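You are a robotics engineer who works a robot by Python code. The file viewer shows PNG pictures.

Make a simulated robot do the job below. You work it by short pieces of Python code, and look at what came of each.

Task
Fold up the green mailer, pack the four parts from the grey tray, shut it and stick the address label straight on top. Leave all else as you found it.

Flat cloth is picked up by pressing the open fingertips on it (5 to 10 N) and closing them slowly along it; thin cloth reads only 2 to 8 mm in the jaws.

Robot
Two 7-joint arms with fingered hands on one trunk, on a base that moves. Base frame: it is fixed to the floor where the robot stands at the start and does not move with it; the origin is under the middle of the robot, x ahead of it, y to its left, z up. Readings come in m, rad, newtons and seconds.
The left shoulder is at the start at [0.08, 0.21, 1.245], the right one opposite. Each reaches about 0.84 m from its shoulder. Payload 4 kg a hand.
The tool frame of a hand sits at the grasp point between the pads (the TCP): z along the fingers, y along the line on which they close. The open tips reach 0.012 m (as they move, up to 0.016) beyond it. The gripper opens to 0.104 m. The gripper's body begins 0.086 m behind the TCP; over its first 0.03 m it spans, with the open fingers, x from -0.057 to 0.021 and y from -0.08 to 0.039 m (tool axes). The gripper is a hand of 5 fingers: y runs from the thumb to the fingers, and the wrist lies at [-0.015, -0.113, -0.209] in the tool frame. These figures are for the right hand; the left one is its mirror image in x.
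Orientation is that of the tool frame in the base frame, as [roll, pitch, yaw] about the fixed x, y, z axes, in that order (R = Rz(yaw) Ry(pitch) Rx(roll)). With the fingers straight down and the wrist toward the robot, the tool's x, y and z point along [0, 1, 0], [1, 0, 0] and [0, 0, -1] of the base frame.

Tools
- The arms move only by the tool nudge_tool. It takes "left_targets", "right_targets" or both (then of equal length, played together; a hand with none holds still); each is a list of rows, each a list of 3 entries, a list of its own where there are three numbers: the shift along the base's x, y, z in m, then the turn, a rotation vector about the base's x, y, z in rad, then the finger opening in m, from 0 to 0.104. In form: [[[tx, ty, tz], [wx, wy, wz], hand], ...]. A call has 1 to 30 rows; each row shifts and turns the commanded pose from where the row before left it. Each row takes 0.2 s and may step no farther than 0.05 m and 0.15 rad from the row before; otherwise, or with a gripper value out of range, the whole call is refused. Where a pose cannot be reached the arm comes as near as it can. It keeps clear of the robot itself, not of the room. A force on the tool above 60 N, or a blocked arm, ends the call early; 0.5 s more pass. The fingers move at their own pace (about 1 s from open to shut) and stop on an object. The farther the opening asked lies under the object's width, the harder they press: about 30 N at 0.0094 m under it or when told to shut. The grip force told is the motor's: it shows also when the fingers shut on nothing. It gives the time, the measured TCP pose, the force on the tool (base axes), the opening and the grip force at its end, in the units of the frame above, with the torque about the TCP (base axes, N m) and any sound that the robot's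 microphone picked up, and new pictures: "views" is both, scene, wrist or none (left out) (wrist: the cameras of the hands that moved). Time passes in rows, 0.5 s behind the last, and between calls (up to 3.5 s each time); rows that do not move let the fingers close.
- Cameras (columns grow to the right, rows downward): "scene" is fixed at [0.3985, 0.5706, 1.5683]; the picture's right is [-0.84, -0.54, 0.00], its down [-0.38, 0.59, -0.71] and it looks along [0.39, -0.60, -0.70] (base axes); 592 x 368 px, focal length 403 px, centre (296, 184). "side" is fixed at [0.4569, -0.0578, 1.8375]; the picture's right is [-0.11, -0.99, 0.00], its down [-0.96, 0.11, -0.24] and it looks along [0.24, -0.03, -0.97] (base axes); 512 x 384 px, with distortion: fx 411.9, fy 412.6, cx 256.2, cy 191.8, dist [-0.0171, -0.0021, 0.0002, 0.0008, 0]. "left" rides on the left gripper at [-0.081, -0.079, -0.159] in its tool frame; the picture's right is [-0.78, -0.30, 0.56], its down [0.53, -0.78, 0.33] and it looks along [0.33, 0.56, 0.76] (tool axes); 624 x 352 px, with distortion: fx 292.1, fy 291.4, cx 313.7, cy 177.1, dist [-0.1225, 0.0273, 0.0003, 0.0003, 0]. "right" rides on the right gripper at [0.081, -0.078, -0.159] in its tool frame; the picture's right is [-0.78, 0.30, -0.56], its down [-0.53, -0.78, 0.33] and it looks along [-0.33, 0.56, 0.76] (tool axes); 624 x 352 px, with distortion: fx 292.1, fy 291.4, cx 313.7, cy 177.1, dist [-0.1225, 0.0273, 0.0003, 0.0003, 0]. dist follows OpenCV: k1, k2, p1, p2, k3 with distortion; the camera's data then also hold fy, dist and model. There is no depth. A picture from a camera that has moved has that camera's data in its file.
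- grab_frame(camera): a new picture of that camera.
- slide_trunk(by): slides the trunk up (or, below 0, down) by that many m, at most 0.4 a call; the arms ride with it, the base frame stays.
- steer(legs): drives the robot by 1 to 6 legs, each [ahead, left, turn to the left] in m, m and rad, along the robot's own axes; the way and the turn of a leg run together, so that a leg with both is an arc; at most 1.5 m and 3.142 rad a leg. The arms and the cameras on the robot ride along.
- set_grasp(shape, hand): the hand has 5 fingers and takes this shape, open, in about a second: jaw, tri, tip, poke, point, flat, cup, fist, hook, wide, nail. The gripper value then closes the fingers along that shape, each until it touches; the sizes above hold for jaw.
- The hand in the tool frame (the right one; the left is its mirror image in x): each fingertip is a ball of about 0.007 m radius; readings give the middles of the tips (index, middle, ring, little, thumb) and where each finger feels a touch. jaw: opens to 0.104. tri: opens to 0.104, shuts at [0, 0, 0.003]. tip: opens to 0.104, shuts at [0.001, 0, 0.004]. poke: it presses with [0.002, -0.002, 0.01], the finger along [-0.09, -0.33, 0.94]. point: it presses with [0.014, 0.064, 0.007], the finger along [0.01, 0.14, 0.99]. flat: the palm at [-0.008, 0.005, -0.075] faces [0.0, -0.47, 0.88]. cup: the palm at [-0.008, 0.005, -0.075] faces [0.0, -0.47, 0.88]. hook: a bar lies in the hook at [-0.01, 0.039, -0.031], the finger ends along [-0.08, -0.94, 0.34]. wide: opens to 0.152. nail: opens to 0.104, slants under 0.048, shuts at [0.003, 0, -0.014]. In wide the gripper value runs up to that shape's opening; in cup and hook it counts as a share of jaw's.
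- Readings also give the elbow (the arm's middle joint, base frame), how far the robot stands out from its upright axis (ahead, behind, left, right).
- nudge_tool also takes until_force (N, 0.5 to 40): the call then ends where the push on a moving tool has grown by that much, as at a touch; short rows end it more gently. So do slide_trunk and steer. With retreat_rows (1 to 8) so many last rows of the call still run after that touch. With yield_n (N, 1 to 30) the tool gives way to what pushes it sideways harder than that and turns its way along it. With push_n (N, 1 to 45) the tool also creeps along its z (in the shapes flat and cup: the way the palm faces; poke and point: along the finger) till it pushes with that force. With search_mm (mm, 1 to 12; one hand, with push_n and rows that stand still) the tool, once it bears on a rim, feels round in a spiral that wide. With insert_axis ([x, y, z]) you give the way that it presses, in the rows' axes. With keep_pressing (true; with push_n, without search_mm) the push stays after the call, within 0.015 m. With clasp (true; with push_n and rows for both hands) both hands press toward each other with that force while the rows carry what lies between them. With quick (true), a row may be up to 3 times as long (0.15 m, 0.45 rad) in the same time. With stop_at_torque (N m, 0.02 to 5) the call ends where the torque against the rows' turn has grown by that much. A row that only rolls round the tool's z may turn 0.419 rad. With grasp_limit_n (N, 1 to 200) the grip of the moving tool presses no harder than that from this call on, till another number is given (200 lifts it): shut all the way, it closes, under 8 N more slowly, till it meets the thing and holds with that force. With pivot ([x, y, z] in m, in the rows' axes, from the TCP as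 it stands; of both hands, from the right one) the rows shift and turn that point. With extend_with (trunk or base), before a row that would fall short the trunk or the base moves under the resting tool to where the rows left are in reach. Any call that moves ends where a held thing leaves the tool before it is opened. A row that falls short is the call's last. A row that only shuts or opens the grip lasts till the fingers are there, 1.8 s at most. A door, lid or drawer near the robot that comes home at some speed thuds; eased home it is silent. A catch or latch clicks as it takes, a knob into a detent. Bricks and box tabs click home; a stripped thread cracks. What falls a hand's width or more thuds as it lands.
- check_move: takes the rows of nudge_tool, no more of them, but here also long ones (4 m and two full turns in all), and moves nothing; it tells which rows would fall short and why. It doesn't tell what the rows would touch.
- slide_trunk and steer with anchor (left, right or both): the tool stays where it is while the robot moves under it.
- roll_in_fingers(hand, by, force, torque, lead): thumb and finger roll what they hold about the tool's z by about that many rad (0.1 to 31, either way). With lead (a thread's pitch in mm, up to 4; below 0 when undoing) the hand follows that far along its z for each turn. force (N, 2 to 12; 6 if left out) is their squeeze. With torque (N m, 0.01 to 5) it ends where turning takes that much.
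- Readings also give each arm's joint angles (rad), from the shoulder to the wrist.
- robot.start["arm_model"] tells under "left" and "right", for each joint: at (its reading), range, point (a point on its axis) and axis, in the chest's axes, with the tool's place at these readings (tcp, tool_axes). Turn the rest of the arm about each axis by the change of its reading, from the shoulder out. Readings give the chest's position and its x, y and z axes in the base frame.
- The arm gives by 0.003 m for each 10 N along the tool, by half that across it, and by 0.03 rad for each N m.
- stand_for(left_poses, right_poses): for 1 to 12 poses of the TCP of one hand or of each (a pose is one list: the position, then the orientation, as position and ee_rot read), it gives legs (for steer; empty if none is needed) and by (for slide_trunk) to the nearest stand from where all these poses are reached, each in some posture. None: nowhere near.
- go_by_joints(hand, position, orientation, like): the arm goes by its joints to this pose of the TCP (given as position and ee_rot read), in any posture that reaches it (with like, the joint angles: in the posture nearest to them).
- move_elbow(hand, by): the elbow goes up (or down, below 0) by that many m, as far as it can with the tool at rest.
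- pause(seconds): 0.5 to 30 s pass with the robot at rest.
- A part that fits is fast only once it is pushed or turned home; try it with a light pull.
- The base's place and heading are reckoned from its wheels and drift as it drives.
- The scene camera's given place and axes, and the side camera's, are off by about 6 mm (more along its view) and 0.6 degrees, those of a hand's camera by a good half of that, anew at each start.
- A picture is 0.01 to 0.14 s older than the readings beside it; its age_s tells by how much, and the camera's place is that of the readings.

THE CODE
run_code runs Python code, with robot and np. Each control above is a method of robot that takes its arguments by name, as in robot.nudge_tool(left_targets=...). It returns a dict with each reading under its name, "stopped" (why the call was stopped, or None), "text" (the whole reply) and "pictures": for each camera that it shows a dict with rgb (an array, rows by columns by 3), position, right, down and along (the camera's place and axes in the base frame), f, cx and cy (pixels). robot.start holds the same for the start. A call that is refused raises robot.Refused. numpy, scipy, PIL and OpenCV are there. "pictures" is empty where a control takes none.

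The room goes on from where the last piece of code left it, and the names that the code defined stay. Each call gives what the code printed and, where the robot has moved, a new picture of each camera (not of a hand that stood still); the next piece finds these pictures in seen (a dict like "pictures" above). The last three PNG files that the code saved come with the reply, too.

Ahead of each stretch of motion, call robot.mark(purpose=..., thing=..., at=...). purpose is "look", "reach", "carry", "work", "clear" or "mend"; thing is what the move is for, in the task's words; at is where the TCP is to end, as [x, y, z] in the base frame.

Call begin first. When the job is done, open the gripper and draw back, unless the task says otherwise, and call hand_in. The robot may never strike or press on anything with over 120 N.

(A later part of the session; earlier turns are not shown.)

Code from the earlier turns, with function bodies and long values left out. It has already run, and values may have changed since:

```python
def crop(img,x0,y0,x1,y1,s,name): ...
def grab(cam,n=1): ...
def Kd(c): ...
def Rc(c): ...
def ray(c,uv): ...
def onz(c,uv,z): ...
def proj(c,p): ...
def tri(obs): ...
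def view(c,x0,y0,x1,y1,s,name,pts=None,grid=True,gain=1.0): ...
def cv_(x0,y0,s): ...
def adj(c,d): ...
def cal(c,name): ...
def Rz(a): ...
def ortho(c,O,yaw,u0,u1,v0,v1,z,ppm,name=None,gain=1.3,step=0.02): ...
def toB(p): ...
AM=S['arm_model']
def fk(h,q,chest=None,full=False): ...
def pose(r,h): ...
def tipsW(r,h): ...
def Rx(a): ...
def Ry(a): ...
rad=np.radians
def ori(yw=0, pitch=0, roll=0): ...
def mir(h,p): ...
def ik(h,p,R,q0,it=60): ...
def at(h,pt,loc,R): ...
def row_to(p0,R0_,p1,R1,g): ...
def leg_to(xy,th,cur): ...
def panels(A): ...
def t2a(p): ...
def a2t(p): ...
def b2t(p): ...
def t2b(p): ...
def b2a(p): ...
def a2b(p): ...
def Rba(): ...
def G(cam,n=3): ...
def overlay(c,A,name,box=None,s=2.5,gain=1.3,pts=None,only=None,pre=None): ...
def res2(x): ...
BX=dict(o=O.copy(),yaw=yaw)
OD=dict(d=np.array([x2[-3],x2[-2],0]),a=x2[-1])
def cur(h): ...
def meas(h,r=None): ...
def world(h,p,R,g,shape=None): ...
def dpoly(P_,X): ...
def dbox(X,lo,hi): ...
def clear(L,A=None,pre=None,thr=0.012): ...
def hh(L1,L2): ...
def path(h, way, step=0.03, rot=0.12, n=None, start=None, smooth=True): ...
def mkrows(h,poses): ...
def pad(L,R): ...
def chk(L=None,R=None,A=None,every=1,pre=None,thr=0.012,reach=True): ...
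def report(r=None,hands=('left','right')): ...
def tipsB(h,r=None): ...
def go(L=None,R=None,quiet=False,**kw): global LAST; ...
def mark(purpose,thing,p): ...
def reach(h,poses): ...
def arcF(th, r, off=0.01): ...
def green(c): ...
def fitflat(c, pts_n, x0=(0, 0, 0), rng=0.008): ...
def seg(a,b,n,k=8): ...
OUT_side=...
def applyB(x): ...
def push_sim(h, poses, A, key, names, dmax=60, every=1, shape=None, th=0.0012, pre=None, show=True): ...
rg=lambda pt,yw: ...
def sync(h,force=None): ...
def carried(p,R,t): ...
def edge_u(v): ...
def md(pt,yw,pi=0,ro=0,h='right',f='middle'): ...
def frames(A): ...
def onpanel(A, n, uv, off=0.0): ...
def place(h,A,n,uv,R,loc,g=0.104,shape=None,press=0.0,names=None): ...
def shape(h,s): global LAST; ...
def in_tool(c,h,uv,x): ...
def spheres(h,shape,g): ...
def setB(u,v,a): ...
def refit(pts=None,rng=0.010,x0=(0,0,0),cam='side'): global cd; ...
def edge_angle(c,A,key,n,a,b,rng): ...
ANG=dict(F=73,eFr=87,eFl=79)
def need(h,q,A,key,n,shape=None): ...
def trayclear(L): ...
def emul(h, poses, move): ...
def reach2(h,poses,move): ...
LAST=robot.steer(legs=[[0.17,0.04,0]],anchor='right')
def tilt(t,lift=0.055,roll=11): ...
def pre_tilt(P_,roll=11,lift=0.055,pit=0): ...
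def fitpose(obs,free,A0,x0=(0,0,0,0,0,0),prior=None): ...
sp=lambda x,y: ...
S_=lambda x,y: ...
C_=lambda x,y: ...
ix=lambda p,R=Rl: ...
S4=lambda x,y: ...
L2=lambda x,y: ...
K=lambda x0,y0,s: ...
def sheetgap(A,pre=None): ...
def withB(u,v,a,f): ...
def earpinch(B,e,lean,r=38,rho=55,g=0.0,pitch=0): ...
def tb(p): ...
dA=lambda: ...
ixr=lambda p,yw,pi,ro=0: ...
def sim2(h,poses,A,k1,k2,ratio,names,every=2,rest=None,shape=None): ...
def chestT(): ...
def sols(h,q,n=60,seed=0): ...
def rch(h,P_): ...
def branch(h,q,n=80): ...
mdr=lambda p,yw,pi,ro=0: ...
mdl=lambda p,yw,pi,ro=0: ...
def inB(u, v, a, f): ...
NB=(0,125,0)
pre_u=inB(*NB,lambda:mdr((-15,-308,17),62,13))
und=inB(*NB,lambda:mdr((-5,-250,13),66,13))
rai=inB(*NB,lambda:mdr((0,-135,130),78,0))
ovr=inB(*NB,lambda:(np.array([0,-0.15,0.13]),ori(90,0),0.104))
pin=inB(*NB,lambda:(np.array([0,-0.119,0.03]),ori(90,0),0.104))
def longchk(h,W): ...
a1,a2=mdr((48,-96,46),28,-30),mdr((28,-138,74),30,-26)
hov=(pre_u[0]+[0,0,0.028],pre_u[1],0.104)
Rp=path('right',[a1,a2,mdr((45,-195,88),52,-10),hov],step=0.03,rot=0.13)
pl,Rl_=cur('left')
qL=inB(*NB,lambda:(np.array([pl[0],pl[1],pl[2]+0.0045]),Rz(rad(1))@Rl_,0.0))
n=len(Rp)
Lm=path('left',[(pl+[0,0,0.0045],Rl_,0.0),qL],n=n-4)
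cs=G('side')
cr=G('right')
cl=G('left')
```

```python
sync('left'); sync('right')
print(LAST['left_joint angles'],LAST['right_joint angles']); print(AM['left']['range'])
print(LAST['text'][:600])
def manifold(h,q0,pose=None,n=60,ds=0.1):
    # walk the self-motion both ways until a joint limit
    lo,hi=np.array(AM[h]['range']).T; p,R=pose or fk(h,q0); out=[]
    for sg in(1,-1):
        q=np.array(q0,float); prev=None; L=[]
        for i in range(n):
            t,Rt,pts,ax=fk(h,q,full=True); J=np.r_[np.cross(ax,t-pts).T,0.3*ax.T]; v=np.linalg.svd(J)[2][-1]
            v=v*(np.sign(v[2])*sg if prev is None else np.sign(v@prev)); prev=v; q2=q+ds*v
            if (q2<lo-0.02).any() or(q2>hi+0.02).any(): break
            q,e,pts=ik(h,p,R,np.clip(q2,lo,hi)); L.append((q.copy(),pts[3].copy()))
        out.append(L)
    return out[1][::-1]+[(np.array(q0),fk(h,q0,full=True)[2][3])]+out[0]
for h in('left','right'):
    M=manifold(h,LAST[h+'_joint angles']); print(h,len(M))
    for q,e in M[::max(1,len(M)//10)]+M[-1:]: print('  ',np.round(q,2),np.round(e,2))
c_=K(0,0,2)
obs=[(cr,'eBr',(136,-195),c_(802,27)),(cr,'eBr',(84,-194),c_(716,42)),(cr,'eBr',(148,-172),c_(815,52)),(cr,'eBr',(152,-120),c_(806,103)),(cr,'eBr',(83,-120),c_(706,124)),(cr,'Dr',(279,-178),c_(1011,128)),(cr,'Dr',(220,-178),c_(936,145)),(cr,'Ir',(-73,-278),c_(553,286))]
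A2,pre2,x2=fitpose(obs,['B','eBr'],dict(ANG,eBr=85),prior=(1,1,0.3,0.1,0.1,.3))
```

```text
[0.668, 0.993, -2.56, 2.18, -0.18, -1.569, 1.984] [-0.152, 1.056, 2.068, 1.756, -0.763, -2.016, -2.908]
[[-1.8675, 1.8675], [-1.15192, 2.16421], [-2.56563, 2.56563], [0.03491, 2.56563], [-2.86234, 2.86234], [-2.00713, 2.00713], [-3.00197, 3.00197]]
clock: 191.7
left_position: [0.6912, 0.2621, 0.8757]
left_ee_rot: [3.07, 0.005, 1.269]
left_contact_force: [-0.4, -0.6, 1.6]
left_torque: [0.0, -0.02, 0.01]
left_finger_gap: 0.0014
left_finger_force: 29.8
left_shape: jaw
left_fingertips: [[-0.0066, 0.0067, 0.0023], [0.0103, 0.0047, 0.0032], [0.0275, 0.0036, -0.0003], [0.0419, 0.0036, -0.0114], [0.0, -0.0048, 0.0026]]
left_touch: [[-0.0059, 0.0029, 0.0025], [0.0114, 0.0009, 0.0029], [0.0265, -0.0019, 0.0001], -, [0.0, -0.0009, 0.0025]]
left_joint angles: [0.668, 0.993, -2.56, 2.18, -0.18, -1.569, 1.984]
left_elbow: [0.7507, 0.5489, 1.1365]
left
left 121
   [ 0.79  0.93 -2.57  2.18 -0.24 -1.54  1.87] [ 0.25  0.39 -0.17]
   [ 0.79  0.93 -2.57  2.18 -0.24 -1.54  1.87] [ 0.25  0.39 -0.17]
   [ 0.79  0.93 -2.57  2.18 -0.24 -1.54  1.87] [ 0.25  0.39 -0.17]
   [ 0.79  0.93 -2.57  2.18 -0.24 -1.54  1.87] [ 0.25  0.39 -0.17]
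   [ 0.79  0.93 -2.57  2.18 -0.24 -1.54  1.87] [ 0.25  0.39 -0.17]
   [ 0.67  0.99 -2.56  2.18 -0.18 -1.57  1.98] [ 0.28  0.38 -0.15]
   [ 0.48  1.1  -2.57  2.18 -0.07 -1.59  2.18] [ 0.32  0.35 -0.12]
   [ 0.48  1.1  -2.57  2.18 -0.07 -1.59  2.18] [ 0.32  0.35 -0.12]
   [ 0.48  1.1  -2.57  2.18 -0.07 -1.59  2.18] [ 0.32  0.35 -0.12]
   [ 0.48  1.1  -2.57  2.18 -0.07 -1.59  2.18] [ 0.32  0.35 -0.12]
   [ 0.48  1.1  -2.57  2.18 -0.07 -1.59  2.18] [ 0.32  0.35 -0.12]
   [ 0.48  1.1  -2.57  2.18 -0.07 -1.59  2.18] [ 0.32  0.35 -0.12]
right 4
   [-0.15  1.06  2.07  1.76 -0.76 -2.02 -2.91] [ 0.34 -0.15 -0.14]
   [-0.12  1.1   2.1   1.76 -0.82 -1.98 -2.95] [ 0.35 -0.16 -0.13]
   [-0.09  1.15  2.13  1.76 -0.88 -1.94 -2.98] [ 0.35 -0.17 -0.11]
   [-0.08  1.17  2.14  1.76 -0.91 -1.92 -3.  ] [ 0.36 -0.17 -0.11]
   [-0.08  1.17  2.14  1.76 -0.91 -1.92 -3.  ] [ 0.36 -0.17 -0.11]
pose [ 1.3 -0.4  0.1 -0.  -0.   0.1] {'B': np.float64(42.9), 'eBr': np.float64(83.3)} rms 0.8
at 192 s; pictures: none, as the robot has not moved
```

```python
ANG.update(B=43,eBr=83)
c,Rc_=chestT()
def rel(h,q,dx=0,dy=0,dz=0):
    return Rc_.T@(b2a(q[0])-c)-[dx,dy,dz],Rc_.T@Rba()@q[1]
def follow(h,q0,poses):
    q=np.array(q0,float); worst=0
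    for p,R in poses: q,e,pts=ik(h,p,R,q); worst=max(worst,e)
    return q,worst
for dx,dy in((-0.10,0.04),(-0.12,0.03)):
  for h in('left','right'):
    p,R=fk(h,LAST[h+'_joint angles'])
    q,w=follow(h,LAST[h+'_joint angles'],[(p-np.array([dx,dy,0])*t,R) for t in np.linspace(0,1,12)])
    M=manifold(h,q); print(dx,dy,h,np.round(q,2),round(w,4),len(M))
    for qq,e in M[::max(1,len(M)//8)]+M[-1:]: print('     ',np.round(qq,2),np.round(e,2))
```

```text
-0.1 0.04 left [ 0.55  1.05 -2.19  1.95  0.09 -1.36  1.78] 0.0003 34
      [ 0.01  1.57 -2.57  1.95  0.38 -1.19  2.52] [0.38 0.22 0.02]
      [ 0.19  1.43 -2.42  1.95  0.3  -1.26  2.29] [ 0.37  0.28 -0.03]
      [ 0.38  1.25 -2.29  1.95  0.2  -1.33  2.04] [ 0.34  0.33 -0.08]
      [ 0.55  1.05 -2.19  1.95  0.09 -1.36  1.78] [ 0.3   0.36 -0.14]
      [ 0.72  0.84 -2.12  1.95 -0.03 -1.37  1.52] [ 0.24  0.37 -0.19]
      [ 0.91  0.63 -2.1   1.95 -0.15 -1.35  1.27] [ 0.18  0.37 -0.24]
      [ 1.15  0.43 -2.15  1.95 -0.24 -1.3   1.04] [ 0.12  0.34 -0.27]
      [ 1.43  0.3  -2.3   1.95 -0.31 -1.26  0.87] [ 0.08  0.31 -0.28]
      [ 1.73  0.23 -2.52  1.95 -0.35 -1.22  0.77] [ 0.05  0.29 -0.29]
      [ 1.79  0.22 -2.57  1.95 -0.35 -1.22  0.75] [ 0.05  0.29 -0.29]
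-0.1 0.04 right [-0.02  1.16  1.93  1.41 -0.8  -1.87 -2.64] 0.0002 73
      [-0.09  0.92  1.68  1.41 -0.45 -2.01 -2.43] [ 0.32 -0.17 -0.18]
      [-0.09  0.92  1.68  1.41 -0.45 -2.01 -2.43] [ 0.32 -0.17 -0.18]
      [-0.09  0.92  1.68  1.41 -0.45 -2.01 -2.43] [ 0.32 -0.17 -0.18]
      [-0.09  0.92  1.68  1.41 -0.45 -2.01 -2.43] [ 0.32 -0.17 -0.18]
      [-0.09  0.92  1.68  1.41 -0.45 -2.01 -2.43] [ 0.32 -0.17 -0.18]
      [-0.09  0.92  1.68  1.41 -0.45 -2.01 -2.43] [ 0.32 -0.17 -0.18]
      [-0.09  0.92  1.68  1.41 -0.45 -2.01 -2.43] [ 0.32 -0.17 -0.18]
      [ 0.04  1.28  2.07  1.41 -0.99 -1.76 -2.72] [ 0.37 -0.2  -0.08]
      [ 0.32  1.59  2.53  1.41 -1.48 -1.37 -2.86] [ 0.37 -0.29  0.02]
      [ 0.32  1.59  2.53  1.41 -1.48 -1.37 -2.86] [ 0.37 -0.29  0.02]
-0.12 0.03 left [ 0.57  1.1  -2.19  1.92  0.13 -1.29  1.77] 0.0 34
      [ 0.07  1.58 -2.56  1.92  0.36 -1.12  2.47] [0.38 0.24 0.02]
      [ 0.27  1.43 -2.41  1.92  0.29 -1.2   2.22] [ 0.36  0.3  -0.03]
      [ 0.45  1.25 -2.27  1.92  0.2  -1.26  1.96] [ 0.33  0.35 -0.08]
      [ 0.61  1.05 -2.16  1.92  0.1  -1.3   1.7 ] [ 0.29  0.38 -0.14]
      [ 0.77  0.83 -2.08  1.92 -0.01 -1.31  1.44] [ 0.23  0.38 -0.19]
      [ 0.95  0.61 -2.04  1.92 -0.11 -1.29  1.18] [ 0.17  0.37 -0.24]
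      [ 1.17  0.41 -2.07  1.92 -0.2  -1.26  0.94] [ 0.11  0.33 -0.27]
      [ 1.45  0.26 -2.22  1.92 -0.27 -1.22  0.77] [ 0.07  0.3  -0.29]
      [ 1.75  0.19 -2.44  1.92 -0.3  -1.19  0.67] [ 0.05  0.28 -0.29]
      [ 1.83  0.18 -2.5   1.92 -0.3  -1.18  0.65] [ 0.05  0.27 -0.29]
-0.12 0.03 right [-0.05  1.18  1.94  1.37 -0.8  -1.82 -2.59] 0.0002 73
      [-0.12  0.81  1.52  1.37 -0.23 -2.01 -2.25] [ 0.29 -0.16 -0.21]
      [-0.12  0.81  1.52  1.37 -0.23 -2.01 -2.25] [ 0.29 -0.16 -0.21]
      [-0.12  0.81  1.52  1.37 -0.23 -2.01 -2.25] [ 0.29 -0.16 -0.21]
      [-0.12  0.81  1.52  1.37 -0.23 -2.01 -2.25] [ 0.29 -0.16 -0.21]
      [-0.12  0.81  1.52  1.37 -0.23 -2.01 -2.25] [ 0.29 -0.16 -0.21]
      [-0.12  0.81  1.52  1.37 -0.23 -2.01 -2.25] [ 0.29 -0.16 -0.21]
      [-0.12  0.93  1.66  1.37 -0.42 -1.97 -2.37] [ 0.32 -0.16 -0.18]
      [ 0.01  1.3   2.09  1.37 -0.98 -1.72 -2.67] [ 0.37 -0.2  -0.07]
      [ 0.29  1.6   2.56  1.37 -1.48 -1.34 -2.81] [ 0.37 -0.29  0.02]
      [ 0.29  1.6   2.56  1.37 -1.48 -1.34 -2.81] [ 0.37 -0.29  0.02]
at 192 s; pictures: none, as the robot has not moved
```

```python
def sols2(h,p,R,n=60,seed=0):
    lo,hi=np.array(AM[h]['range']).T; rs=np.random.RandomState(seed); out=[]
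    for i in range(n):
        with np.errstate(all='ignore'): s,e,pts=ik(h,p,R,lo+(hi-lo)*rs.rand(7))
        if e<1e-3: out.append((s,pts[3],np.minimum(s-lo,hi-s).min()))
    return out
def jsweep(h,qa,qb,d=(0,0,0),A=None,n=16,show=False,g=0.104):
    c,Rc_=chestT(); c=c+Rc_@np.array(d,float); out=[]; worst=(1,'')
    pa,pb=fk(h,qa)[0],fk(h,qb)[0]; dev=0; zmin=9
    for t in np.linspace(0,1,n):
        q=np.array(qa)+(np.array(qb)-np.array(qa))*t; p,R,pts,ax=fk(h,q,full=True)
        pB=a2b(c+Rc_@p); RB=Rba().T@Rc_@R; W=world(h,pB,RB,g)
        arm=np.array([(*a2b(c+Rc_@x),0.05,6) for x in np.linspace(pts[3],pts[5],8)])
        cl_=clear(np.r_[W,arm],A,None,0.03); dev=max(dev,np.linalg.norm(p-(pa+(pb-pa)*t))); zmin=min(zmin,(W[:,2]-W[:,3]).min())
        for k,v in cl_.items():
            if float(v.split()[1])/1000<worst[0]: worst=(float(v.split()[1])/1000,k+' '+v)
        if show: print(round(t,2),np.round(pB*1000),np.round(pts[3],2),cl_)
    return round(dev,3),round(zmin,3),worst[1]
D=(-0.10,0.03,0); q0=np.array(LAST['right_joint angles'])
for nm,tq in(('low',mdr((-20,-312,50),60,10)),('mid',mdr((-20,-312,90),55,0)),('mid2',mdr((-20,-300,90),35,-10))):
    S=[s for s in sols2('right',*rel('right',tq,*D),80) if s[0][1]>0 and s[0][0]>0.4 and s[2]>0.15]
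    S.sort(key=lambda s:np.linalg.norm(s[0]-q0)); print(nm)
    for s in S[:10:2]: print('  ',np.round(s[0],2),np.round(s[1],2),jsweep('right',q0,s[0],D,ANG))
```

```text
low
   [ 1.02  0.39 -0.27  1.3   0.92 -1.84 -1.69] [ 0.12 -0.29 -0.28] (np.float64(0.242), np.float64(0.043), 'printer index 26')
   [ 1.22  0.42 -0.56  1.3   1.04 -1.77 -1.64] [ 0.11 -0.31 -0.28] (np.float64(0.281), np.float64(0.043), 'printer index 28')
   [ 1.59  0.71 -1.35  1.3   1.51 -1.44 -1.54] [ 0.05 -0.4  -0.23] (np.float64(0.415), np.float64(0.043), '')
   [ 1.53  1.21 -2.    1.3   2.26 -0.96 -1.7 ] [ 0.07 -0.49 -0.1 ] (np.float64(0.574), np.float64(0.043), '')
   [ 1.49  1.28 -2.09  1.3   2.41 -0.9  -1.77] [ 0.08 -0.5  -0.08] (np.float64(0.595), np.float64(0.043), '')
mid
   [ 1.25  0.44 -0.64  1.59  0.95 -1.85 -1.34] [ 0.1  -0.32 -0.28] (np.float64(0.289), np.float64(0.047), '')
   [ 1.47  0.55 -0.99  1.59  1.12 -1.72 -1.26] [ 0.08 -0.36 -0.26] (np.float64(0.345), np.float64(0.047), '')
   [ 1.55  0.63 -1.15  1.59  1.21 -1.63 -1.22] [ 0.06 -0.38 -0.25] (np.float64(0.377), np.float64(0.047), '')
   [ 1.47  1.58 -2.16  1.59  2.36 -0.7  -1.43] [ 0.09 -0.51  0.01] (np.float64(0.661), np.float64(0.047), '')
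   [ 1.42  1.64 -2.25  1.59 -0.61  0.65  1.61] [ 0.11 -0.51  0.03] (np.float64(0.8), np.float64(0.047), '')
mid2
   [ 1.51  0.36 -1.05  1.93  0.75 -1.79 -0.81] [ 0.07 -0.31 -0.28] (np.float64(0.344), np.float64(0.047), '')
   [ 1.56  0.4  -1.13  1.93  0.78 -1.76 -0.78] [ 0.06 -0.32 -0.28] (np.float64(0.357), np.float64(0.047), '')
   [ 1.51  1.6  -2.09  1.93  1.56 -0.62 -0.3 ] [ 0.08 -0.51  0.02] (np.float64(0.676), np.float64(0.047), '')
   [ 1.32  1.86 -2.34  1.93  1.88 -0.3  -0.41] [ 0.13 -0.49  0.1 ] (np.float64(0.739), np.float64(0.047), '')
   [ 1.55  0.39 -1.1   1.93 -2.37  1.77  2.35] [ 0.06 -0.32 -0.28] (np.float64(0.664), np.float64(-0.003), 'table middle -1')
at 192 s; pictures: none, as the robot has not moved
```

```python
res=[]
for yw,pi,pt in((60,13,(-20,-312,45)),(50,13,(-10,-305,50)),(40,13,(0,-300,55)),(30,10,(10,-290,60)),(45,20,(-10,-305,60))):
    tq=mdr(pt,yw,pi); p,R=rel('right',tq,*D)
    S=[s for s in sols2('right',p,R,30) if s[0][1]>0 and s[0][0]>0.4 and s[0][5]<0 and s[0][2]<0.5]
    M=manifold('right',S[0][0],(p,R),n=50,ds=0.15)
    print(yw,pi,'range q1',np.round(M[0][0],2),np.round(M[-1][0],2))
    M=[m for m in M if m[0][0]>0.1 and m[0][2]<0.8 and m[0][1]>0]; M.sort(key=lambda m:-m[0][2])
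    for q,e in M[:12:3]: print('   ',np.round(q,2),np.round(e,2),jsweep('right',q0,q,D,ANG))
```

```text
60 13 range q1 [ 1.37  1.38 -2.33  1.24  2.86 -0.85 -2.07] [ 0.35  0.46  0.75  1.24  0.48 -2.01 -1.96]
    [ 0.35  0.46  0.75  1.24  0.48 -2.01 -1.96] [ 0.19 -0.24 -0.28] (np.float64(0.113), np.float64(0.038), 'printer little 30')
    [ 0.35  0.46  0.75  1.24  0.48 -2.01 -1.96] [ 0.19 -0.24 -0.28] (np.float64(0.113), np.float64(0.038), 'printer little 30')
    [ 0.35  0.46  0.75  1.24  0.48 -2.01 -1.96] [ 0.19 -0.24 -0.28] (np.float64(0.113), np.float64(0.038), 'printer little 30')
    [ 0.35  0.46  0.75  1.24  0.48 -2.01 -1.96] [ 0.19 -0.24 -0.28] (np.float64(0.113), np.float64(0.038), 'printer little 30')
50 13 range q1 [ 1.47  1.39 -2.33  1.42  2.85 -0.62 -1.97] [-0.05  0.54  1.36  1.42  0.24 -2.01 -2.01]
    [ 0.28  0.3   0.74  1.42  0.66 -1.89 -1.74] [ 0.15 -0.22 -0.29] (np.float64(0.13), np.float64(0.037), 'printer little 16')
    [ 0.53  0.26  0.4   1.42  0.77 -1.84 -1.68] [ 0.13 -0.23 -0.29] (np.float64(0.173), np.float64(0.039), 'printer ring 6')
    [ 0.8   0.24  0.06  1.42  0.86 -1.79 -1.63] [ 0.12 -0.25 -0.3 ] (np.float64(0.217), np.float64(0.041), 'printer middle 5')
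    [ 1.07  0.25 -0.28  1.42  0.94 -1.73 -1.59] [ 0.1  -0.26 -0.3 ] (np.float64(0.259), np.float64(0.043), 'printer middle 4')
40 13 range q1 [ 1.83  0.22 -1.18  1.59  1.06 -1.49 -1.37] [ 0.27  1.51  2.52  1.59 -1.1  -1.46 -2.88]
    [ 0.19  0.13  0.71  1.59  0.79 -1.71 -1.53] [ 0.11 -0.2  -0.3 ] (np.float64(0.154), np.float64(0.027), 'printer little 8')
    [ 0.49  0.11  0.38  1.59  0.84 -1.68 -1.5 ] [ 0.09 -0.21 -0.3 ] (np.float64(0.196), np.float64(0.032), 'printer ring 1')
    [ 0.79  0.11  0.05  1.59  0.87 -1.65 -1.48] [ 0.09 -0.22 -0.3 ] (np.float64(0.238), np.float64(0.036), 'printer middle 4')
    [ 1.09  0.11 -0.28  1.59  0.9  -1.63 -1.46] [ 0.08 -0.22 -0.3 ] (np.float64(0.277), np.float64(0.039), 'printer ring -1')
30 10 range q1 [ 1.43  1.5  -2.47  1.78 -2.08 -0.09 -3.  ] [ 1.48  1.46 -2.42  1.78 -2.84 -0.05 -2.29]
    [ 1.48  1.46 -2.42  1.78 -2.84 -0.05 -2.29] [ 0.09 -0.51 -0.02] (np.float64(0.808), np.float64(0.041), '')
    [ 1.47  1.47 -2.43  1.78 -2.52 -0.06 -2.6 ] [ 0.1  -0.51 -0.02] (np.float64(0.812), np.float64(0.043), '')
    [ 1.44  1.49 -2.45  1.78 -2.19 -0.08 -2.9 ] [ 0.1  -0.51 -0.01] (np.float64(0.814), np.float64(0.044), '')
45 20 range q1 [ 1.4   1.44 -2.55  1.44 -2.78 -0.63 -2.48] [ 1.4   1.44 -2.55  1.44 -2.78 -0.63 -2.48]
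    [ 1.4   1.44 -2.55  1.44 -2.78 -0.63 -2.48] [ 0.12 -0.51 -0.02] (np.float64(0.777), np.float64(0.047), '')
at 192 s; pictures: none, as the robot has not moved
```

```python
mark('mend','green mailer: step back for elbow room',meas('left')[0])
LAST=robot.steer(legs=[[-0.12,0.02,0.0]],anchor='left')
sync('left'); sync('right'); report()
print(LAST['robot x, y, heading'],LAST['left_joint angles'],LAST['right_joint angles'])
cs=G('side'); view(cs,0,0,512,384,2.5,'s.png',grid=False)
cc=G('scene'); view(cc,0,0,592,368,2,'c.png',grid=False)
```

```text
t 194.6 stopped None {'left_touch': [[-0.0062, 0.0021, 0.0031], [0.0105, 0.0012, 0.0036], [0.0258, -0.0021, 0.0003], None, [0.0, -0.0004, 0.0022]]}
  left p [-84.3  21.6  23.1] err [-0.3  0.2  1.1] 0.0deg F [-1.5  1.1  3.7] gap 0.0008 grip 30.3 elbow z 0.31
  right p [-193.1 -334.3   20.3] err [0. 0. 0.] 0.0deg F [-0.4  0.5  0.3] gap 0.0001 grip 0.1 elbow z 0.29
[0.2869, 0.2803, -0.202] [0.607, 1.115, -2.211, 1.932, 0.115, -1.265, 1.768] [-0.155, 1.052, 2.068, 1.754, -0.759, -2.011, -2.904]
at 195 s; pictures: scene, right, side, s.png, c.png
```

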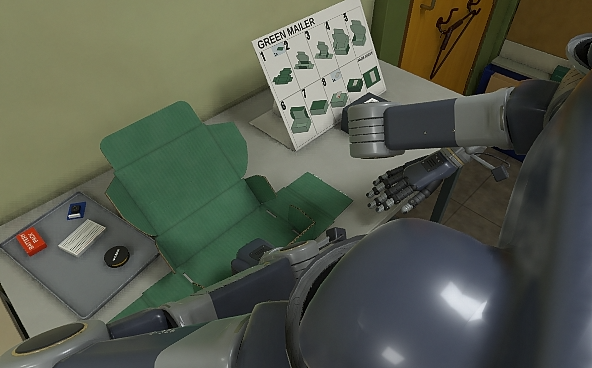

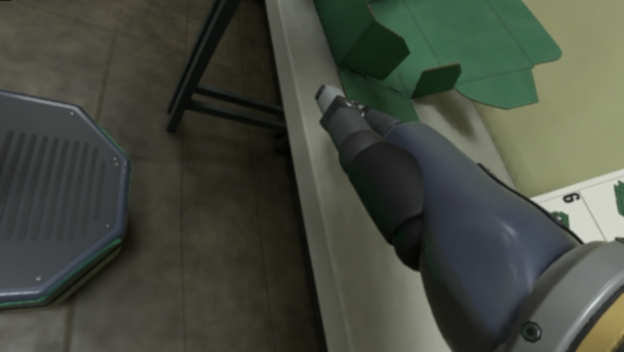

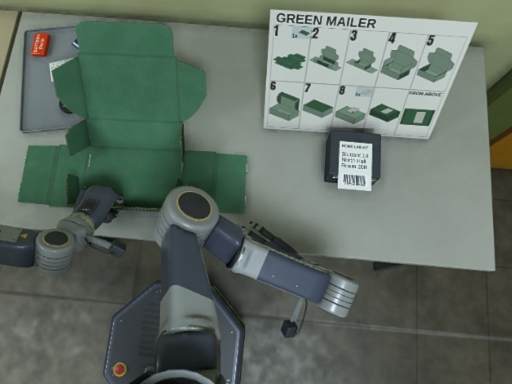

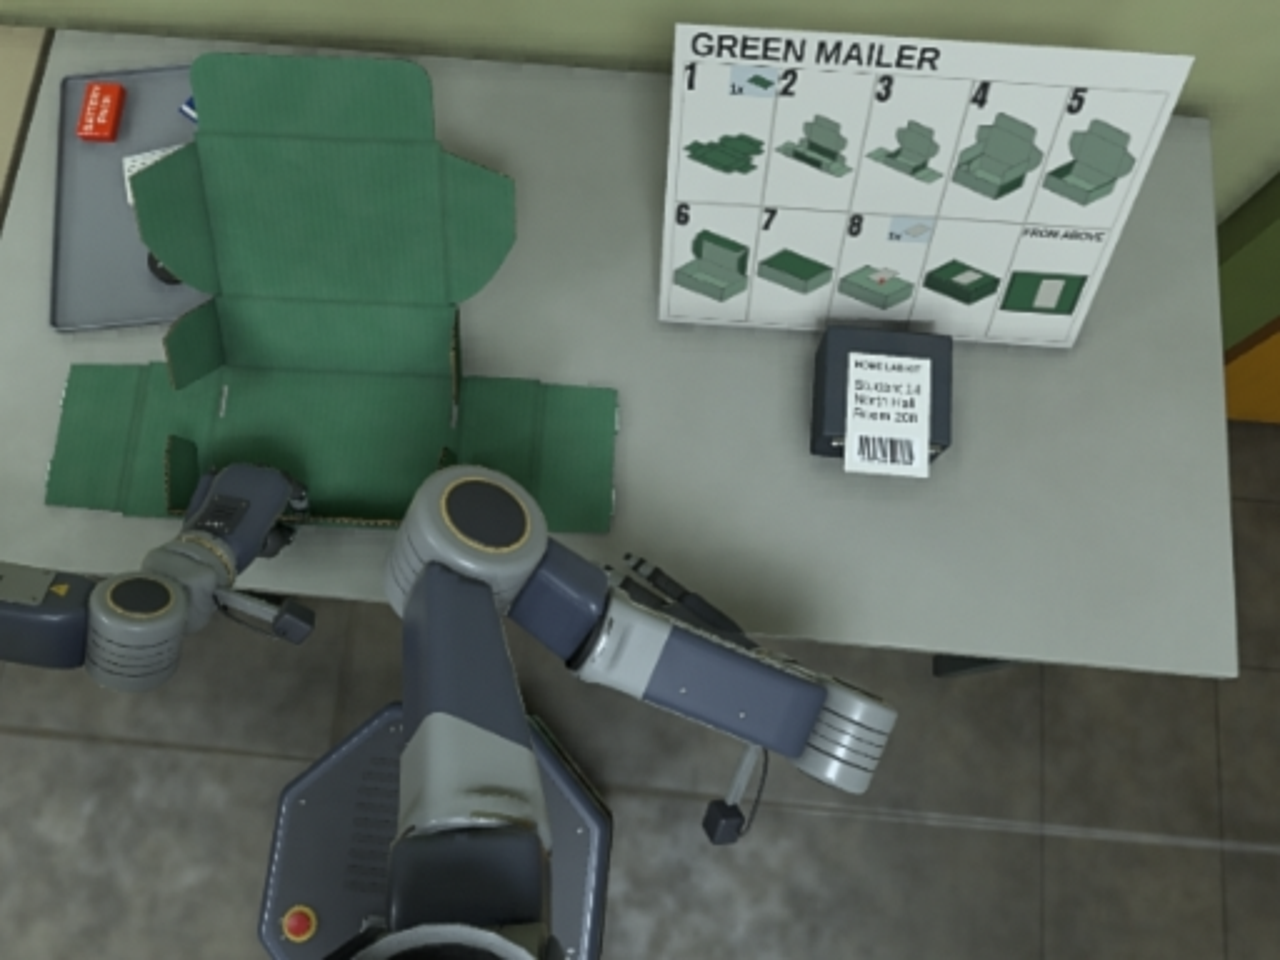

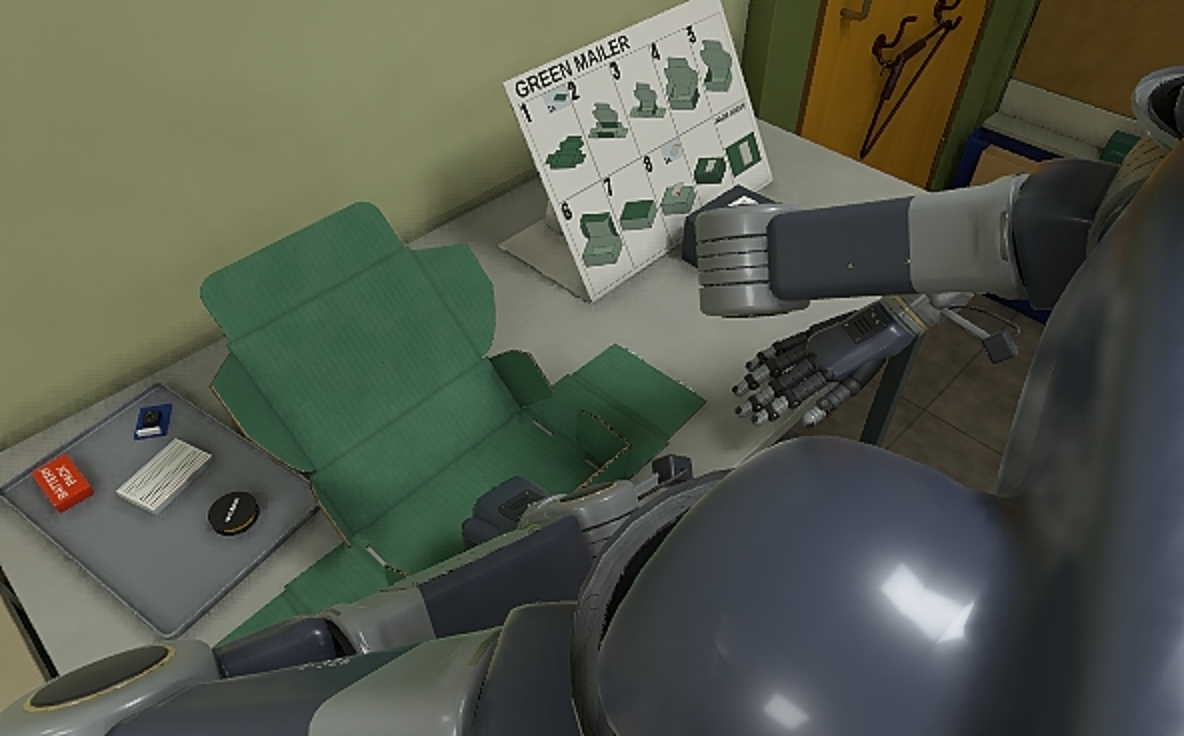

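```python
refit(pts=OUT_side); print(np.round(meas('left')[0]*1000,1))
cl=G('left'); overlay(cl,ANG,'l.png',None,2,gain=1.5)
cr=G('right'); overlay(cr,ANG,'r.png',(280,0,600,160),4,gain=1.5)
overlay(cc,ANG,'c.png',(80,90,380,330),4,gain=1.5)
```

```text
shift [ 2.9 -1.8 -0.1] (39, 0.6517193287173972) box [  5.8 109.9  -1. ] 2.3
[-87.2  23.3  23.1]
at 195 s; pictures: l.png, r.png, c.png
```

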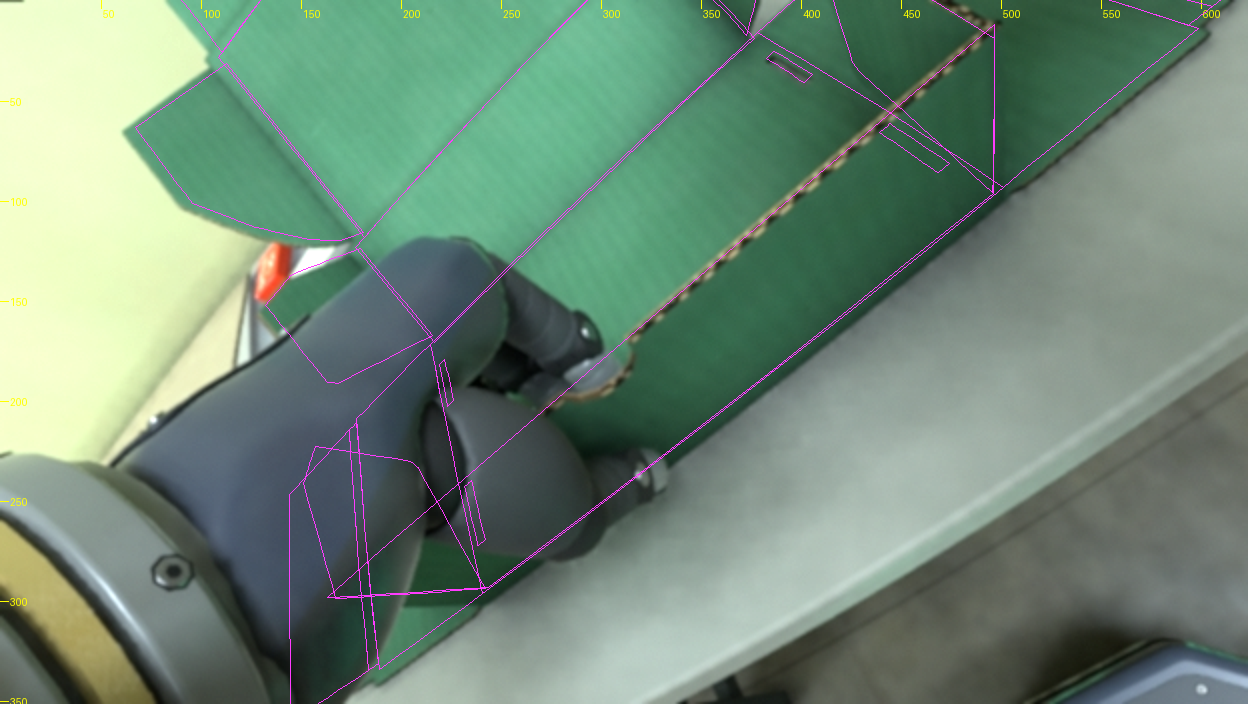

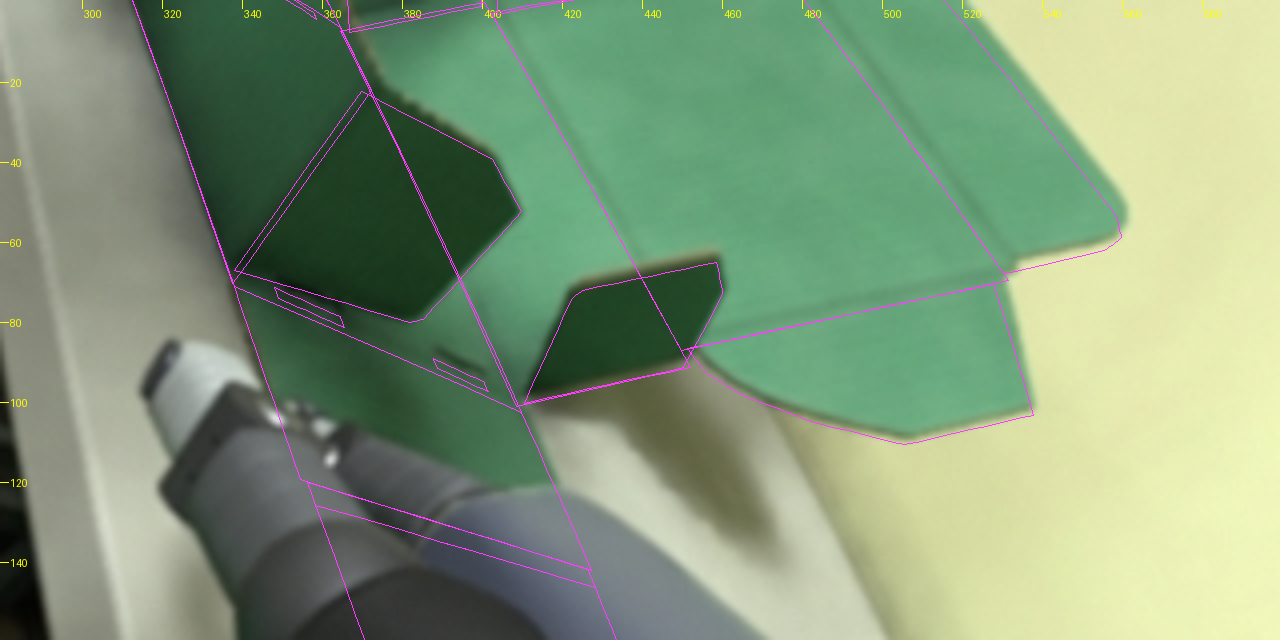

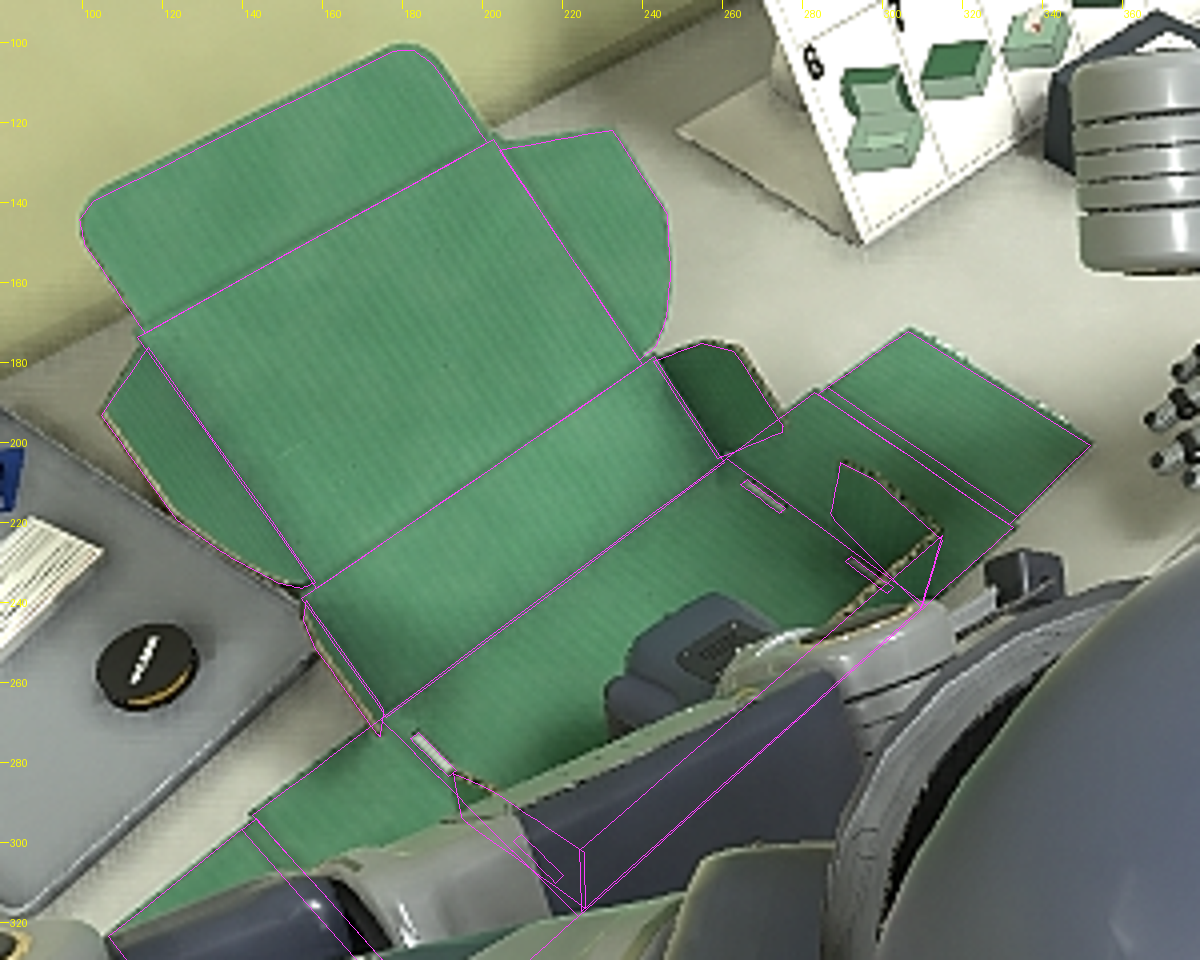

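```python
OD['d']=OD['d']+Rz(BX['yaw'])@np.array([-0.0035,0.0015,0]); print(np.round(meas('left')[0]*1000,1))
c,Rc_=chestT(); q0=np.array(LAST['right_joint angles'])
for yw,pi,pt in((50,13,(-25,-312,40)),(42,13,(-20,-308,40)),(35,13,(-20,-305,40))):
    tq=mdr(pt,yw,pi); P_=path('right',[tq],step=0.02)
    q,w=follow('right',q0,[rel('right',x) for x in P_]); M=manifold('right',q,n=50,ds=0.15); j=np.argmin([m[1][2] for m in M])
    print(yw,np.round(q,2),'ends',np.round(M[0][0],2),np.round(M[-1][0],2),'lowest',np.round(M[j][0],2),np.round(M[j][1],2),clear(world('right',*tq),ANG,None,0.04),rch('right',P_))
```

```text
[-83.7  21.8  23.1]
50 [ 0.05  1.12  2.05  1.38 -0.71 -1.82 -2.62] ends [ 1.47  1.33 -2.3   1.38  2.77 -0.62 -1.93] [ 0.37  1.48  2.55  1.38 -1.32 -1.41 -2.87] lowest [ 0.79  0.24  0.05  1.38  0.86 -1.74 -1.65] [ 0.12 -0.25 -0.3 ] {'table': 'middle 35'} every row is in reach
42 [-0.02  1.15  2.15  1.51 -0.64 -1.77 -2.61] ends [ 1.83  0.28 -1.24  1.51  1.12 -1.43 -1.41] [ 0.3   1.47  2.55  1.51 -1.13 -1.42 -2.89] lowest [ 0.84  0.12 -0.01  1.51  0.87 -1.63 -1.54] [ 0.09 -0.22 -0.3 ] {'table': 'middle 35', 'Ir': 'index 39'} every row is in reach
35 [-0.07  1.18  2.24  1.63 -0.57 -1.73 -2.61] ends [ 1.81  0.02 -1.01  1.62  0.88 -1.52 -1.44] [ 0.23  1.45  2.55  1.63 -0.96 -1.45 -2.9 ] lowest [ 1.28  0.01 -0.47  1.62  0.87 -1.53 -1.45] [ 0.07 -0.2  -0.3 ] {'table': 'middle 35', 'Ir': 'index 37'} every row is in reach
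at 195 s; pictures: scene, side
```

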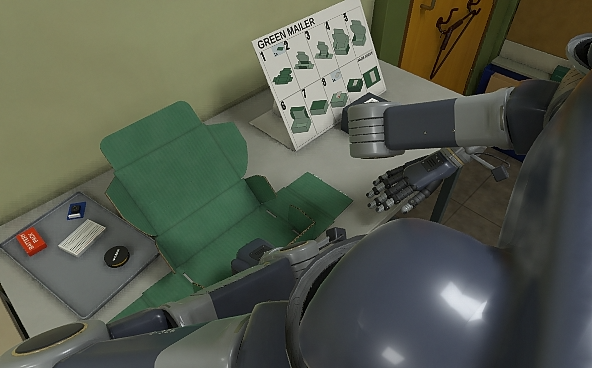

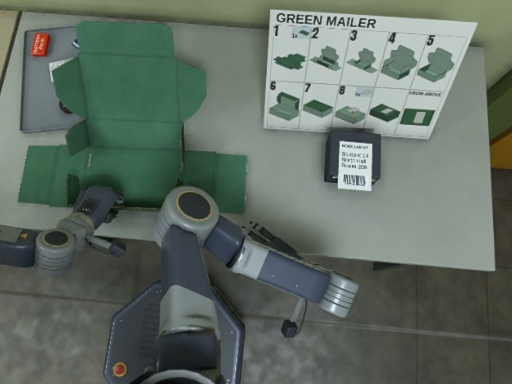

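```python
Rp=path('right',[mdr((-60,-318,48),52,12),mdr((-22,-314,22),51,13)],step=0.03)
print([clear(world('right',*q),ANG,None,0.025) for q in Rp],reach('right',Rp))
mark('reach','green mailer: right side panel',Rp[-1][0])
go(R=Rp)
LAST=robot.move_elbow(hand='right',by=-0.2); report(); print(LAST['right_joint angles'],LAST['text'][:200])
tq=[mdr((-8,-250,13),64,13),mdr((0,-135,130),78,0),(np.array([0,-0.15,0.13]),ori(90,0),0.104),(np.array([0,-0.119,0.03]),ori(90,0),0.104)]
print(rch('right',tq))
```

```text
[{}, {}, {}, {}, {'table': 'middle 17'}] ['every row is in reach']
t 196.6 stopped None {'left_touch': [[-0.0068, 0.0033, 0.0026], [0.0111, 0.0008, 0.0035], [0.0263, -0.0022, -0.0001], None, [-0.0002, -0.0009, 0.0022]]}
  left p [-82.4  22.3  24.1] err [1.1 0.7 2.1] 0.2deg F [0.7 0.5 0.9] gap 0.0007 grip 30.3 elbow z 0.31
  right p [ -91.8 -385.3  -21.1] err [ 0.5 -1.5 -0.9] 0.3deg F [ 0.1 -0.5  0.2] gap 0.0001 grip 0.1 elbow z 0.31
t 198.7 stopped None {'left_touch': [[-0.0063, 0.003, 0.0036], [0.0102, 0.0014, 0.0043], [0.0265, -0.0013, -0.0008], None, [0.0, -0.0014, 0.0026]]}
  left p [-82.6  22.4  24.1] err [0.9 0.8 2.1] 0.3deg F [0.  0.9 1.5] gap 0.0008 grip 30.1 elbow z 0.31
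  right p [ -91.5 -385.3  -20.6] err [ 0.8 -1.5 -0.4] 0.2deg F [0.4 0.4 0.2] gap 0.0001 grip 0.0 elbow z 0.15
[0.227, 0.34, 0.84, 1.304, 0.579, -1.838, -1.854] clock: 198.7
left_position: [0.6905, 0.2639, 0.8768]
left_ee_rot: [3.071, 0.005, 1.267]
left_contact_force: [0.2, 0.9, 1.5]
left_torque: [0.0, -0.03, 0.03]
left_finger_gap: 0.0008
left_finger_force: 3
every row is in reach
at 199 s; pictures: scene, right, side
```

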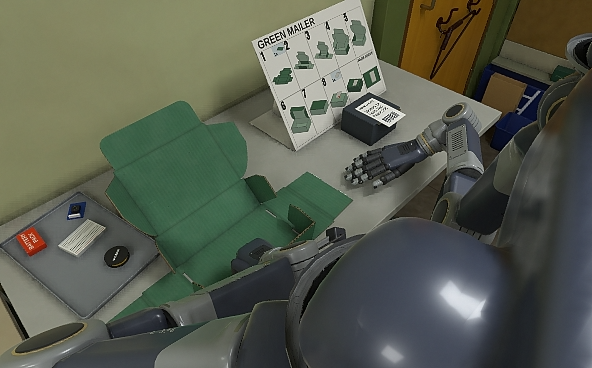

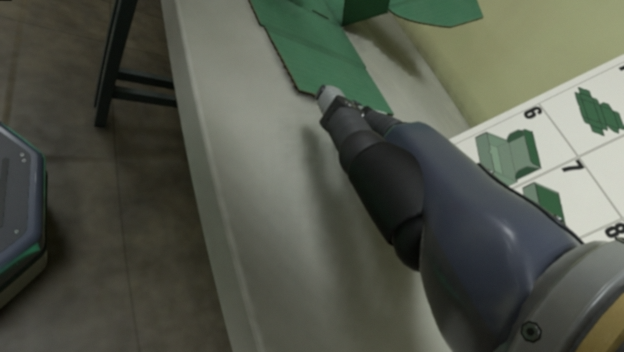

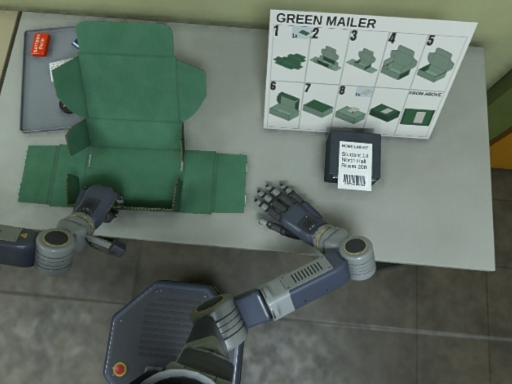

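```python
c,Rc_=chestT(); q0=np.array(LAST['right_joint angles'])
M=manifold('right',q0,n=40,ds=0.2)
for q,e in M[::3]: print(np.round(q,2),np.round(e,3))
P_=path('right',tq,step=0.02,rot=0.08); q=q0.copy()
for i,x in enumerate(P_):
    q,e,pts=ik('right',*rel('right',x),q)
    if i%3==0: print(i,np.round(q,2),round(e,4))
for q,e in M[::2]:
    if 0.7<q[0]<1.5 and q[1]<0.7: print(np.round(q,2),jsweep('right',q0,q,A=ANG))
```

```text
[ 1.45  1.28 -2.3   1.3   2.78 -0.66 -1.98] [ 0.099 -0.502 -0.072]
[ 1.57  1.12 -2.09  1.3   2.34 -0.77 -1.73] [ 0.061 -0.485 -0.12 ]
[ 1.67  0.91 -1.84  1.3   1.92 -0.97 -1.57] [ 0.034 -0.447 -0.18 ]
[ 1.71  0.66 -1.53  1.3   1.56 -1.22 -1.52] [ 0.032 -0.388 -0.238]
[ 1.61  0.43 -1.14  1.3   1.27 -1.44 -1.56] [ 0.055 -0.328 -0.276]
[ 1.35  0.31 -0.69  1.3   1.07 -1.59 -1.62] [ 0.083 -0.288 -0.29 ]
[ 1.01  0.26 -0.23  1.3   0.93 -1.67 -1.68] [ 0.106 -0.263 -0.295]
[ 0.66  0.26  0.23  1.3   0.8  -1.74 -1.74] [ 0.128 -0.243 -0.295]
[ 0.33  0.31  0.69  1.3   0.65 -1.81 -1.82] [ 0.155 -0.223 -0.29 ]
[ 0.07  0.43  1.13  1.3   0.41 -1.89 -1.95] [ 0.196 -0.2   -0.276]
[-0.04  0.63  1.49  1.3   0.06 -1.94 -2.17] [ 0.253 -0.184 -0.243]
[-0.01  0.86  1.78  1.3  -0.33 -1.91 -2.41] [ 0.308 -0.188 -0.191]
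[ 0.09  1.1   2.06  1.3  -0.72 -1.78 -2.64] [ 0.349 -0.217 -0.128]
[ 0.25  1.31  2.34  1.3  -1.08 -1.58 -2.8 ] [ 0.365 -0.27  -0.063]
0 [ 0.19  0.35  0.81  1.27  0.57 -1.83 -1.87] 0.0
3 [ 0.1   0.4   0.73  1.25  0.54 -1.85 -1.86] 0.0
6 [-0.01  0.42  0.67  1.41  0.52 -1.94 -1.71] 0.0
9 [ 0.    0.47  0.45  1.51  0.54 -2.01 -1.53] 0.0
12 [ 0.12  0.54  0.09  1.52  0.67 -2.01 -1.34] 0.0
15 [ 0.02  0.63  0.04  1.41  0.69 -1.98 -1.33] 0.0
18 [-0.03  0.59  0.01  1.32  0.67 -1.85 -1.37] 0.0
21 [-0.06  0.53 -0.    1.22  0.65 -1.69 -1.44] 0.0
[ 1.45  0.34 -0.84  1.3   1.13 -1.55 -1.6 ] (np.float64(0.049), np.float64(0.016), 'table middle 18')
[ 1.24  0.29 -0.54  1.3   1.02 -1.62 -1.64] (np.float64(0.032), np.float64(0.016), 'table middle 18')
[ 1.01  0.26 -0.23  1.3   0.93 -1.67 -1.68] (np.float64(0.02), np.float64(0.016), 'table middle 18')
[ 0.78  0.26  0.08  1.3   0.84 -1.72 -1.72] (np.float64(0.012), np.float64(0.016), 'table middle 18')
at 199 s; pictures: none, as the robot has not moved
```

```python
sync('left',force=[0,0,0]); pL0,RL0=cur('left')
Lp=path('left',[(pL0+[0,0.002,0.018],Rx(rad(-15))@RL0,0.0)],step=0.008,rot=0.07)
print(len(Lp),reach('left',Lp))
mark('work','green mailer: tip it to lift the right side panel',Lp[-1][0])
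go(L=Lp)
cs=G('side'); cc=G('scene'); cr=G('right')
overlay(cc,ANG,'c.png',(200,110,420,280),5.5,gain=1.4); overlay(cs,ANG,'s.png',(0,10,300,250),3.6,gain=1.4); overlay(cr,ANG,'r.png',(200,0,520,180),4,gain=1.5)
```

```text
4 ['every row is in reach']
t 200.5 stopped None {'left_touch': [[-0.0053, 0.0024, 0.0023], [0.0101, 0.0016, 0.0031], [0.0271, -0.0028, -0.0011], None, [0.0001, -0.0009, 0.0024]]}
  left p [-82.3  22.6  41.3] err [ 0.3 -1.8 -0.8] 0.2deg F [0.3 0.  0.2] gap 0.0007 grip 29.9 elbow z 0.33
  right p [ -91.4 -385.3  -20.7] err [ 0.9 -1.5 -0.5] 0.2deg F [-0.2  0.1  0.3] gap 0.0001 grip 0.1 elbow z 0.15
at 201 s; pictures: scene, left, side, c.png, s.png, r.png
```

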